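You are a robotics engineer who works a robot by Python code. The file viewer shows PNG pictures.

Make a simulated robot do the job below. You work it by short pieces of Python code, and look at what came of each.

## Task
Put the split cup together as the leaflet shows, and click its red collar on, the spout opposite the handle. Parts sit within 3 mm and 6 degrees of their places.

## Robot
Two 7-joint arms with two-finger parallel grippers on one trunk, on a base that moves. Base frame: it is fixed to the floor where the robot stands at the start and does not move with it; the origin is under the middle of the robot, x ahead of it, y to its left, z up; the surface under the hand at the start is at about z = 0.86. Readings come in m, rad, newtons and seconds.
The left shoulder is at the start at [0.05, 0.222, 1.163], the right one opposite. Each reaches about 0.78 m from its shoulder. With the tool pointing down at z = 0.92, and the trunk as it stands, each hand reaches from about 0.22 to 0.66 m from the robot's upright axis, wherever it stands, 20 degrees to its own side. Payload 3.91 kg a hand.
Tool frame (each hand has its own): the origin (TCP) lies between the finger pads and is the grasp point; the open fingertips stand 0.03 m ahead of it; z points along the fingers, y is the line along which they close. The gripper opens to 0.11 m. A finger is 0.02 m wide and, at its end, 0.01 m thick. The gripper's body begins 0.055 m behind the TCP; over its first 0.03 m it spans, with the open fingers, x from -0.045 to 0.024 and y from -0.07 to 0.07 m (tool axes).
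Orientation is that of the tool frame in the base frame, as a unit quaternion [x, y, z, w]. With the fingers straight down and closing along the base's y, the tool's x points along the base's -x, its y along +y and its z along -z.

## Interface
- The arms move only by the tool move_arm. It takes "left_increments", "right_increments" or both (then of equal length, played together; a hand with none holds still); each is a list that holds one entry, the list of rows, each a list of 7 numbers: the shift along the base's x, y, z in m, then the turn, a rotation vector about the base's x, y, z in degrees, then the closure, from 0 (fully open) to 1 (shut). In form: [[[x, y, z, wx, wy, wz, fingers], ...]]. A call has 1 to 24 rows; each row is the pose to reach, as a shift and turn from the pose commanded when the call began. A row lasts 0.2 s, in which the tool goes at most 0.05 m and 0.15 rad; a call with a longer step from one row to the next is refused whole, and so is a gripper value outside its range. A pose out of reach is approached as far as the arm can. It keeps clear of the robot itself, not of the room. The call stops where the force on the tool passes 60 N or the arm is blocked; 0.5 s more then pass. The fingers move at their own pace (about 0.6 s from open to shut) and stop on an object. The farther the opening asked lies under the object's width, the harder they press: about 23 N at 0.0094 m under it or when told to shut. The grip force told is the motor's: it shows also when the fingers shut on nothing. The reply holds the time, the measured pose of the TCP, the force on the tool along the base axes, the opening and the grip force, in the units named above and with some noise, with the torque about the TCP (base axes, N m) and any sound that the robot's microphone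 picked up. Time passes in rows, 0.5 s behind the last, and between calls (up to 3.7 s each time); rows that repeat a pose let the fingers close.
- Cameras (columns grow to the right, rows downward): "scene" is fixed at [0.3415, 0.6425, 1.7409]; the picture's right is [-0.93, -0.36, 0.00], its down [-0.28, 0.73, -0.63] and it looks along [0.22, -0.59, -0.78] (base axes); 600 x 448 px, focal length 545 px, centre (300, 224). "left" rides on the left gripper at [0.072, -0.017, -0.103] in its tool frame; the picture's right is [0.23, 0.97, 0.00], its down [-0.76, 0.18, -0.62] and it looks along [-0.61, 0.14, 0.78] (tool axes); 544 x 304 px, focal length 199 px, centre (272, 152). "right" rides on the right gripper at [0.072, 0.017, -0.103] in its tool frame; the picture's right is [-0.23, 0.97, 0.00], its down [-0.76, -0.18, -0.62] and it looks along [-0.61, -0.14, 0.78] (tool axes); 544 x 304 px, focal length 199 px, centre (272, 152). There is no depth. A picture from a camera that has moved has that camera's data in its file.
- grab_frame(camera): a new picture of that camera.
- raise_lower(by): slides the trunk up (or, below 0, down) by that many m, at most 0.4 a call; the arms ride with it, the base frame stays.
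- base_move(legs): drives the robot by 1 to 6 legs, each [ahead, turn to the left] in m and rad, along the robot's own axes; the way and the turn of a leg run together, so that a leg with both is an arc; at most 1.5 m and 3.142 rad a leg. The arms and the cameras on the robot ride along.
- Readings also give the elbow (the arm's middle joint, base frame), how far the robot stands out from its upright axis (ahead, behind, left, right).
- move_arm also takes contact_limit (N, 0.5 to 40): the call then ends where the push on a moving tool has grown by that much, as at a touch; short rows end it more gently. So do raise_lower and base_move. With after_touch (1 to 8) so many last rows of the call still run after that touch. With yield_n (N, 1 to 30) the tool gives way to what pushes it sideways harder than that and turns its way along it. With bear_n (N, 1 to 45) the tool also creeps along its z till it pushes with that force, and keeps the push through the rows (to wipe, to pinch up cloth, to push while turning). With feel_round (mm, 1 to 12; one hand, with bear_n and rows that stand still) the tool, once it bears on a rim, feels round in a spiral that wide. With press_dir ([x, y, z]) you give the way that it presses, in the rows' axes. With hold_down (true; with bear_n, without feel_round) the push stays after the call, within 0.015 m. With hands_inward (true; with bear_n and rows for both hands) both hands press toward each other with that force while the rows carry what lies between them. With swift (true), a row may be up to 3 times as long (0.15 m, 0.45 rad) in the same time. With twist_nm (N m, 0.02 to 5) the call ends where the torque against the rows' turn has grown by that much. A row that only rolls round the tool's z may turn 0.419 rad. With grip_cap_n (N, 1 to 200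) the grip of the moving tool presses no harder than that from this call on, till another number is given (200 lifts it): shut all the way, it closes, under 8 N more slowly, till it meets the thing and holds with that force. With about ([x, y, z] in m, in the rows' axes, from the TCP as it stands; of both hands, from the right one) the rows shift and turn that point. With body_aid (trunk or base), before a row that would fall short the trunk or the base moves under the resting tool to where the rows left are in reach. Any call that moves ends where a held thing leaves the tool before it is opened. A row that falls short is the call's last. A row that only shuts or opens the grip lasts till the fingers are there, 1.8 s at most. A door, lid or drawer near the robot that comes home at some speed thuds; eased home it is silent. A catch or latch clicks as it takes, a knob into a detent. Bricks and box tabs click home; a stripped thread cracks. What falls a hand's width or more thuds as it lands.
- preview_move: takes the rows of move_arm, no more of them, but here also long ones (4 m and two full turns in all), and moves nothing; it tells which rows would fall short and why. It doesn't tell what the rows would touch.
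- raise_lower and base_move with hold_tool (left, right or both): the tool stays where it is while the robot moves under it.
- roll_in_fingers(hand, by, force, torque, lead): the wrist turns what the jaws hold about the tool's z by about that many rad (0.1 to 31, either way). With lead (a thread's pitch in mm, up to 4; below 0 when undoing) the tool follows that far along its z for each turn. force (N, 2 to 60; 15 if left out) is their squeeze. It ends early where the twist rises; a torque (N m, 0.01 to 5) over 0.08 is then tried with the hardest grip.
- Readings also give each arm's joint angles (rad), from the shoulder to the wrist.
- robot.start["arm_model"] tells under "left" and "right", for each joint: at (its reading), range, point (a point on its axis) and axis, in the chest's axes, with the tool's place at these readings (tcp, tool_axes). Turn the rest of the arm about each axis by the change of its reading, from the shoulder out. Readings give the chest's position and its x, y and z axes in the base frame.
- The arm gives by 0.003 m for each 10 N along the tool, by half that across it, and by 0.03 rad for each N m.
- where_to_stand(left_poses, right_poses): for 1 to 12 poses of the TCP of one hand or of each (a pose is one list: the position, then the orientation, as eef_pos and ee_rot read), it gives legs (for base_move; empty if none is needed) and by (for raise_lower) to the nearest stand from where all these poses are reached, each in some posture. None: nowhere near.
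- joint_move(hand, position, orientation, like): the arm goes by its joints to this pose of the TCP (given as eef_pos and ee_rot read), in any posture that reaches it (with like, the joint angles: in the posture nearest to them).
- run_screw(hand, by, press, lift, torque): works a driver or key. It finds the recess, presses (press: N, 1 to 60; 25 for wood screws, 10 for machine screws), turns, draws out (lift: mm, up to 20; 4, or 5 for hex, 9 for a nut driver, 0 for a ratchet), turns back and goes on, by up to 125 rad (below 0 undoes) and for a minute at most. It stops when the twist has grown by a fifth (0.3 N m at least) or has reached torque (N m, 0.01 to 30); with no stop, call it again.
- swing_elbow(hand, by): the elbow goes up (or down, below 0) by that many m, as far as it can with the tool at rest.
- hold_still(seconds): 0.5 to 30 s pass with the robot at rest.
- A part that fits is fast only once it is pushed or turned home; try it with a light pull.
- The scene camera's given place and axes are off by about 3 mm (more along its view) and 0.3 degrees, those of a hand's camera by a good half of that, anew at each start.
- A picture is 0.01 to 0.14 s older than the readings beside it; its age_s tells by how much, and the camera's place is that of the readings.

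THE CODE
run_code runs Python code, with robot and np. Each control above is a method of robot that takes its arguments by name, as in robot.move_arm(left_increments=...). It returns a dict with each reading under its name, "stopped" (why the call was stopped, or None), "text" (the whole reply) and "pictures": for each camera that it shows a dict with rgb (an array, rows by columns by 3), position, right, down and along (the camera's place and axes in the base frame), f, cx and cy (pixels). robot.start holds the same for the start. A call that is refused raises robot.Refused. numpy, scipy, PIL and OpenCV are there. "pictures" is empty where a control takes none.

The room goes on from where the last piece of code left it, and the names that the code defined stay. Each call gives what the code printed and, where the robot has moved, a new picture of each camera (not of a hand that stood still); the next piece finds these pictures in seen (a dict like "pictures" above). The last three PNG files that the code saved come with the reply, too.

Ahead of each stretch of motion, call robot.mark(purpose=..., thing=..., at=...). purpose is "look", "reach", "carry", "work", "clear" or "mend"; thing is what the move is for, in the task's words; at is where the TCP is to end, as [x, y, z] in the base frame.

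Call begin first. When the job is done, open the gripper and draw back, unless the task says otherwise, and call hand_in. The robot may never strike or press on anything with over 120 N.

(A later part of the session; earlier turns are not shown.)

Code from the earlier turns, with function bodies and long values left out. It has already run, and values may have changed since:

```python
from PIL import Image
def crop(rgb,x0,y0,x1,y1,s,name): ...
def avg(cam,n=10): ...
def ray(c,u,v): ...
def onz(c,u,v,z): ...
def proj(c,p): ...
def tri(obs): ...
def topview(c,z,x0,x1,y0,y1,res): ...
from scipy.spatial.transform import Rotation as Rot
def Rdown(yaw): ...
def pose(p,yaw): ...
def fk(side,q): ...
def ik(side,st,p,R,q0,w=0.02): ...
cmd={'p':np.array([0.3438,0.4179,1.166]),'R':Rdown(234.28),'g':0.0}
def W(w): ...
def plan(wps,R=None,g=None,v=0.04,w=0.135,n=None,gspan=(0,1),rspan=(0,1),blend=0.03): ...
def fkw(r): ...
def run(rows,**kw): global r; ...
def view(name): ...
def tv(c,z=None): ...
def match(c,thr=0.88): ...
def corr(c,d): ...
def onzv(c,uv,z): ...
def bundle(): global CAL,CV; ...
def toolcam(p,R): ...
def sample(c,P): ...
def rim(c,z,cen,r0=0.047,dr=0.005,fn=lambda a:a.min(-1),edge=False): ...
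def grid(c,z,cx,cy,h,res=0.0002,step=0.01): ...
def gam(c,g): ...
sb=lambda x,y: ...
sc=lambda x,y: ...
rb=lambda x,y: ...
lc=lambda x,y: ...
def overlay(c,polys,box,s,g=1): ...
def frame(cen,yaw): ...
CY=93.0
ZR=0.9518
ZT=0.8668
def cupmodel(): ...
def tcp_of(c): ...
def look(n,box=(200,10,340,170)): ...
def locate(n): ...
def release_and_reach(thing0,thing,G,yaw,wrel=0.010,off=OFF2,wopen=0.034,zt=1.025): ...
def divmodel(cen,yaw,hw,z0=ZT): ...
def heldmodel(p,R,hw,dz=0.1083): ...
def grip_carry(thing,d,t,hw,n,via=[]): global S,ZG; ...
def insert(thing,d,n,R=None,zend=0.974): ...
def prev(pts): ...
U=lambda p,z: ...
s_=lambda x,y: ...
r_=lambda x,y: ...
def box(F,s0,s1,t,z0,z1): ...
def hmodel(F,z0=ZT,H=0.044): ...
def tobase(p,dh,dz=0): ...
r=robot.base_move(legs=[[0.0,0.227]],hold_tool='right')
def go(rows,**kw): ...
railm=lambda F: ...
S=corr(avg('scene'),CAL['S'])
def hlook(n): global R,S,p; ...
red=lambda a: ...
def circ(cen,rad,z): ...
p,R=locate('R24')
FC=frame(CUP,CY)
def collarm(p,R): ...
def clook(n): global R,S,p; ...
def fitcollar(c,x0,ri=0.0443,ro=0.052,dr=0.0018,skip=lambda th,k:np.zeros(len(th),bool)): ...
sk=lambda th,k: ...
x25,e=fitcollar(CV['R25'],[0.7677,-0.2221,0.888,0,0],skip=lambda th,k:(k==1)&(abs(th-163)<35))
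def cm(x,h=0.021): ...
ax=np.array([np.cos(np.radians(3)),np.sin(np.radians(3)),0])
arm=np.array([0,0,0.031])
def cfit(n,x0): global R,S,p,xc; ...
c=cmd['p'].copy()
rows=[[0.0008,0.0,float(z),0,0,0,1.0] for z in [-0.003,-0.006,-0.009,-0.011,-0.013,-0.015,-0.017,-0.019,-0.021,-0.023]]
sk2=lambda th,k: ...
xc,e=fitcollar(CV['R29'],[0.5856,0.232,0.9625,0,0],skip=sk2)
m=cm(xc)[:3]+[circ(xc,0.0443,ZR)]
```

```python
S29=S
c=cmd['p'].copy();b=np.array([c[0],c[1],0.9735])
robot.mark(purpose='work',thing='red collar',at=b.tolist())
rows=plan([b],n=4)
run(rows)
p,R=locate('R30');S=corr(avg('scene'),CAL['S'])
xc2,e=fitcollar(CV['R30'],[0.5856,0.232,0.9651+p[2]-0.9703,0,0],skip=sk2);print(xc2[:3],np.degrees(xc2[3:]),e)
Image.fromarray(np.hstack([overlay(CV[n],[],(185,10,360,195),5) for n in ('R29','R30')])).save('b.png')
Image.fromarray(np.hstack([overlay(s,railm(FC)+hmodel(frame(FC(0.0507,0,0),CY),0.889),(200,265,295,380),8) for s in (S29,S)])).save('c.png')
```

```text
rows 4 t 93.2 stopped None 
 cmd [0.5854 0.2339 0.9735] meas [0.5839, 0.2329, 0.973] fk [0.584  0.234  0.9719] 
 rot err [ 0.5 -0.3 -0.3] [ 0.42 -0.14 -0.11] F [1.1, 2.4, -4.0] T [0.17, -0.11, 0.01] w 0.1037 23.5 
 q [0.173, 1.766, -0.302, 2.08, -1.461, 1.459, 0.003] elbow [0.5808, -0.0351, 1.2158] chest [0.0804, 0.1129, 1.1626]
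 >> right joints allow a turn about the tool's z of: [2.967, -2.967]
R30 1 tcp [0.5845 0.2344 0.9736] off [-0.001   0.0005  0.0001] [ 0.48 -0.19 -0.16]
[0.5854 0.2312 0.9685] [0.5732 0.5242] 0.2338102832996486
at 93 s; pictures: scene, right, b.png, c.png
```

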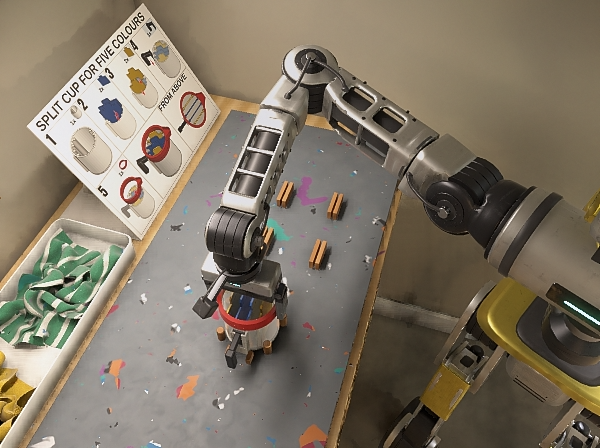

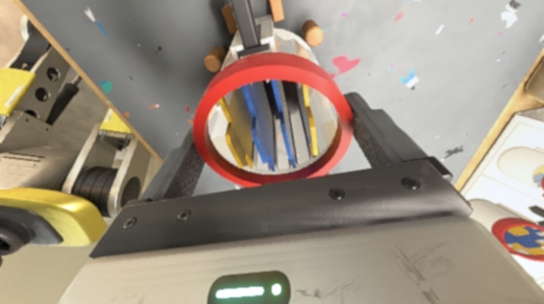

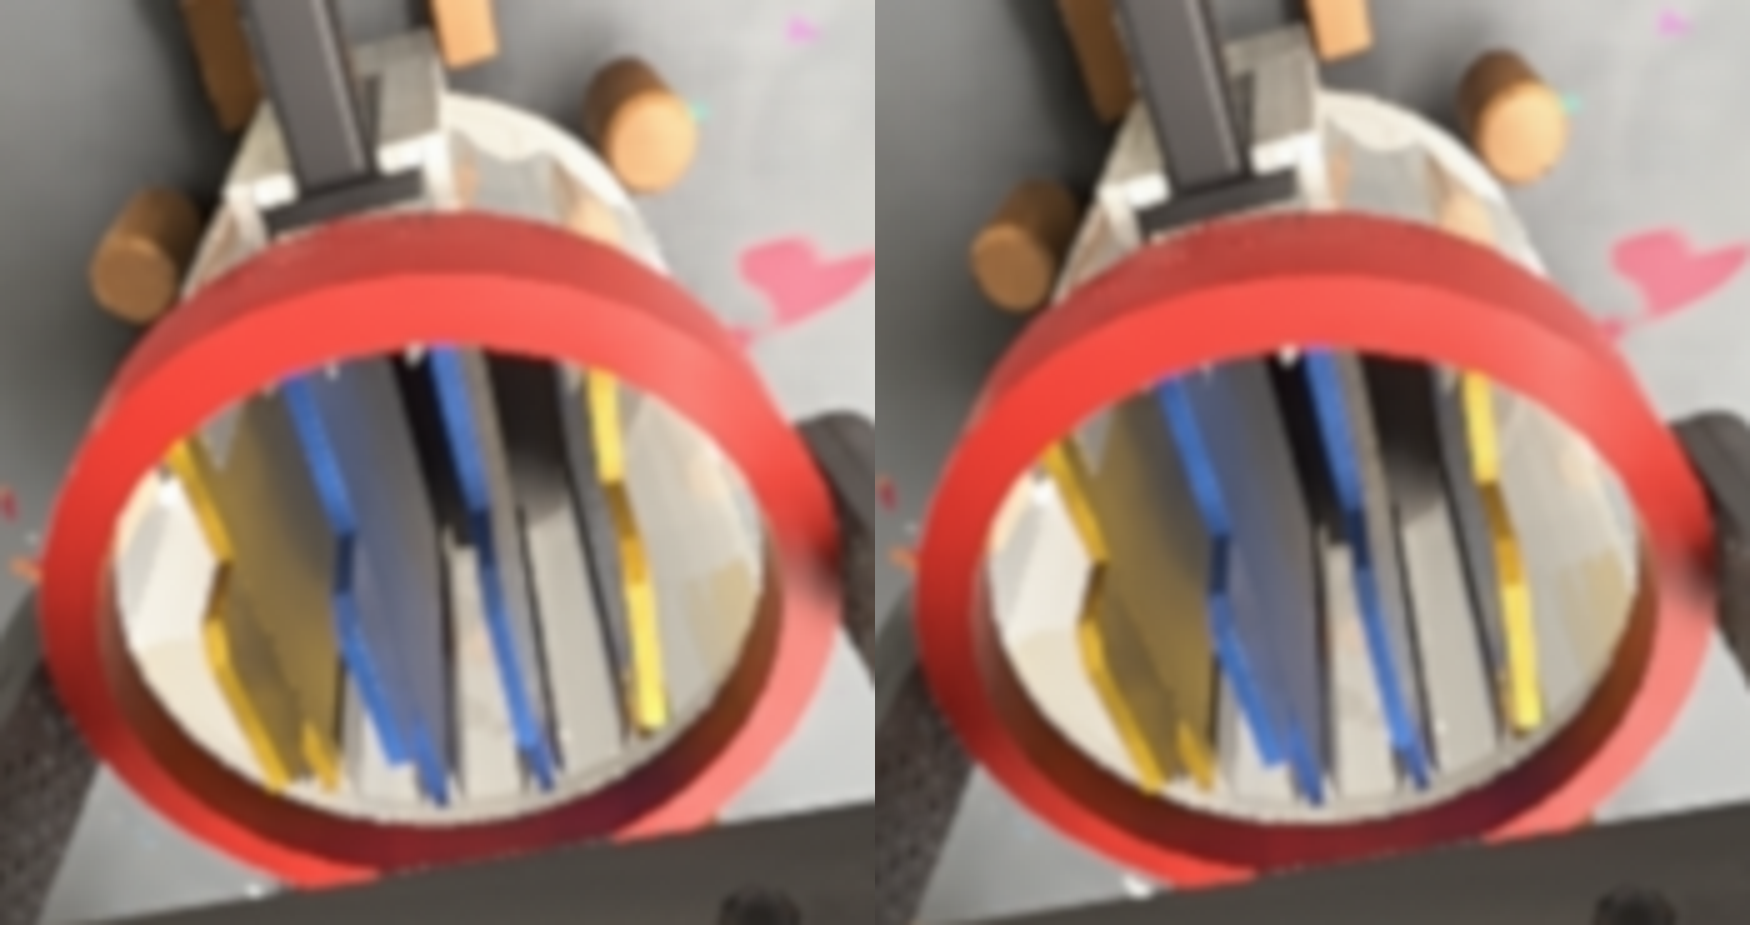

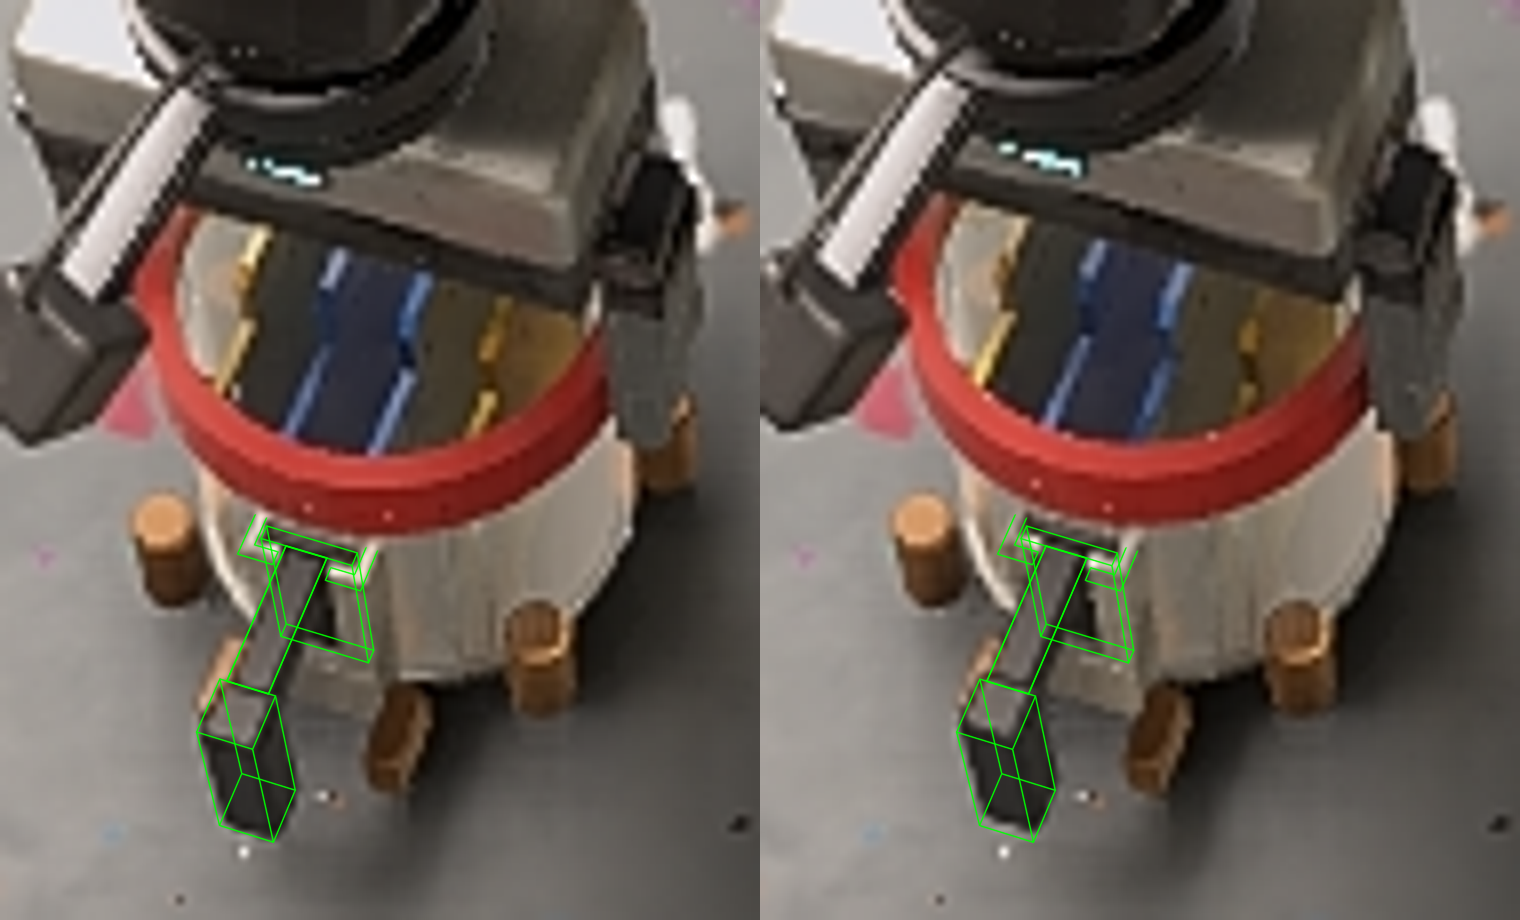

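```python
b=cmd['p']+[0.0003,0.0003,-0.0055]
robot.mark(purpose='carry',thing='split cup',at=b.tolist())
run(plan([b],n=3))
c=cmd['p'].copy();E=c+[-0.01,-0.005,0.115]
robot.mark(purpose='clear',thing='red collar',at=E.tolist())
cmd['g']=0.0
rows=[[0,0,0,0,0,0,0.0],[0,0,0.001,0,0,0,0.0]]+plan([c+[0,0,0.06],E],Rdown(CY),0.0,v=0.022,rspan=(0.4,1))
go(rows)
p,R=locate('R31');S=corr(avg('scene'),CAL['S'])
xc,e=fitcollar(CV['R31'],[0.5856,0.232,0.965,0,0],skip=sk);print(xc[:3],np.degrees(xc[3:]),e)
Image.fromarray(grid(CV['R31'],0.965,0.586,0.228,0.08,0.00016)).save('a.png')
FF=frame(xc[:2],CY)
m=[q[1:7] for t,hw in ((-.027,.034),(-.009,.0425),(.009,.0425),(.027,.034)) for q in divmodel(FF(0,t,0),CY,hw,ZT+0.004)]
Image.fromarray(np.hstack([overlay(S,mm,(200,260,295,380),8) for mm in ([],m+cm(xc)[:3])])).save('b.png')
```

```text
rows 3 t 94.2 stopped None 
 cmd [0.5857 0.2342 0.968 ] meas [0.5843, 0.2341, 0.9703] fk [0.5839 0.2349 0.9688] 
 rot err [ 0.09 -0.22 -0.22] [ 0.14 -0.18 -0.16] F [-0.1, 1.6, 0.1] T [-0.02, -0.07, -0.01] w 0.1036 23.5 
 q [0.155, 1.745, -0.284, 2.075, -1.478, 1.473, 0.009] elbow [0.5801, -0.0324, 1.2158] chest [0.08, 0.1128, 1.1629]
 >> right joints allow a turn about the tool's z of: [2.967, -2.967]
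rows 9 t 96.6 stopped None 
 cmd [0.5757 0.2292 1.083 ] meas [0.5748, 0.2259, 1.0833] fk [0.5751 0.227  1.0833] 
 rot err [-0.16 -0.   -0.08] [-0.25 -0.03 -0.09] F [-0.6, -0.2, -0.5] T [0.02, 0.04, 0.01] w 0.1103 0.1 
 q [0.442, 1.929, -0.26, 2.079, -1.19, 1.592, -0.063] elbow [0.5541, -0.0601, 1.2613] chest [0.0801, 0.1126, 1.1628]
 >> right joints allow a turn about the tool's z of: [3.491, -2.967]
R31 7 tcp [0.5767 0.2276 1.0852] off [ 0.0009 -0.0016  0.0022] [-0.16  0.06 -0.15]
[0.5857 0.2318 0.9663] [ 0.6916 -0.3523] 0.16252209534911577
at 97 s; pictures: scene, right, a.png, b.png
```

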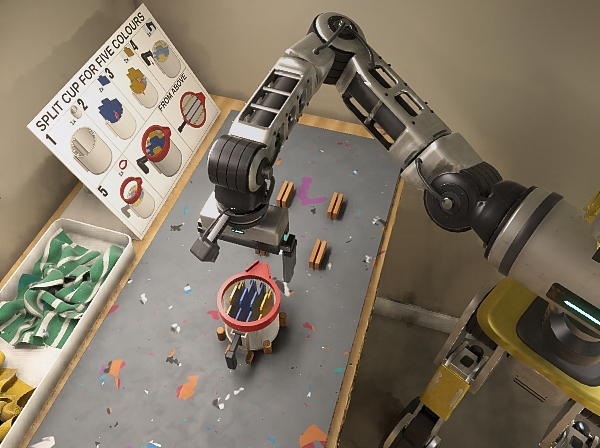

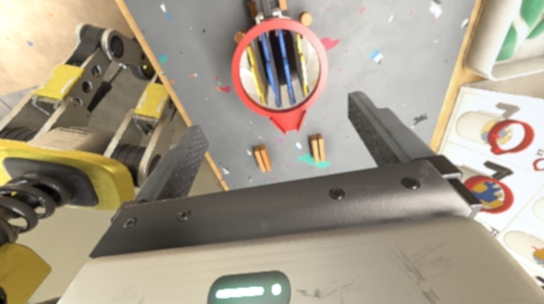

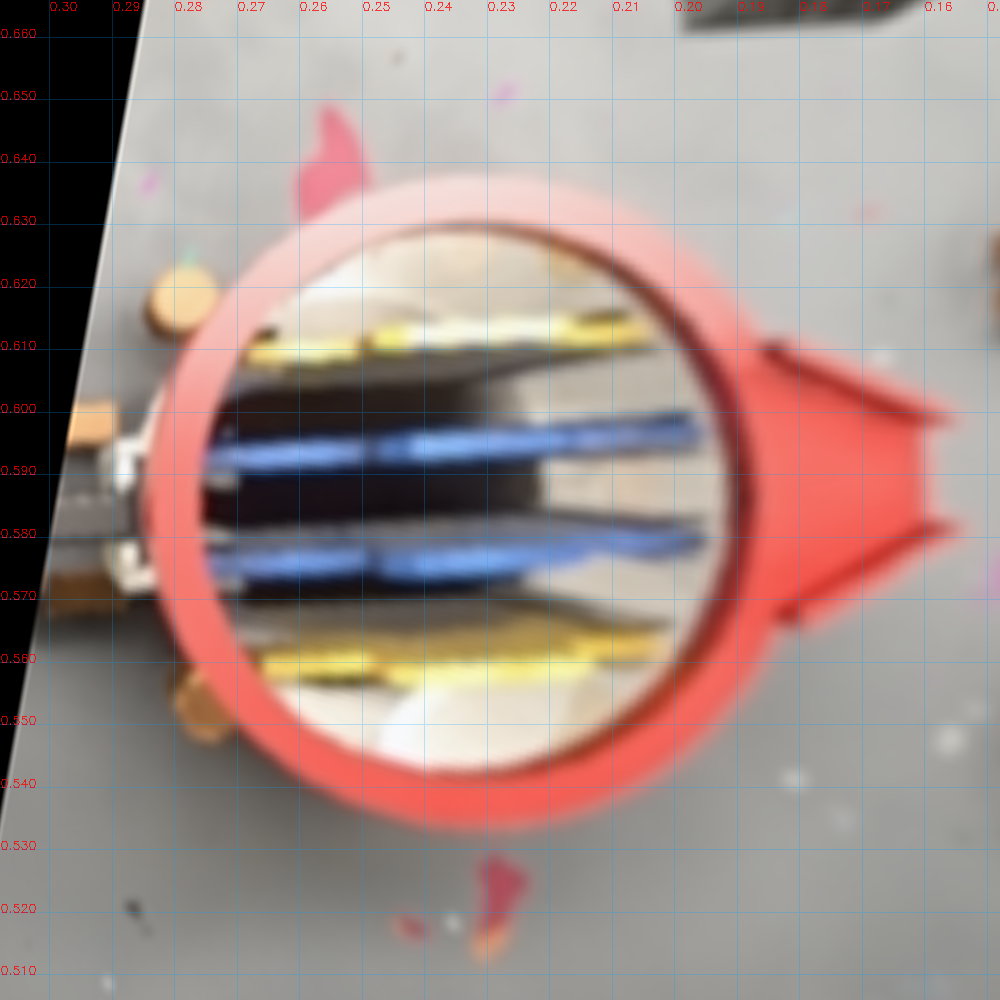

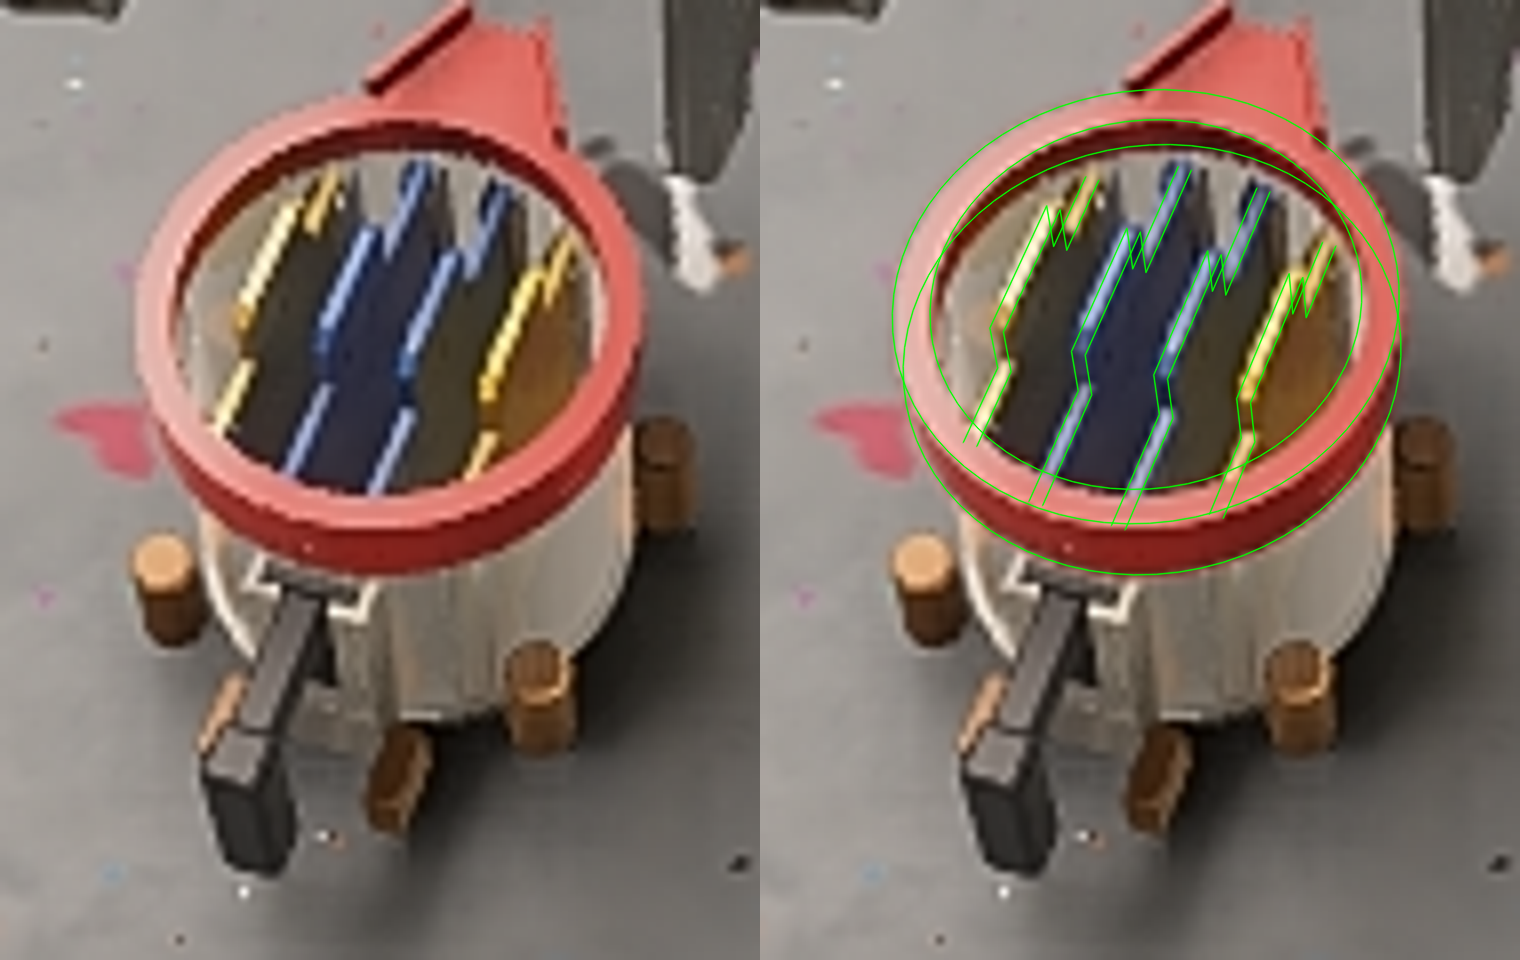

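Request:
hand_in()

```text
Handed in.
```

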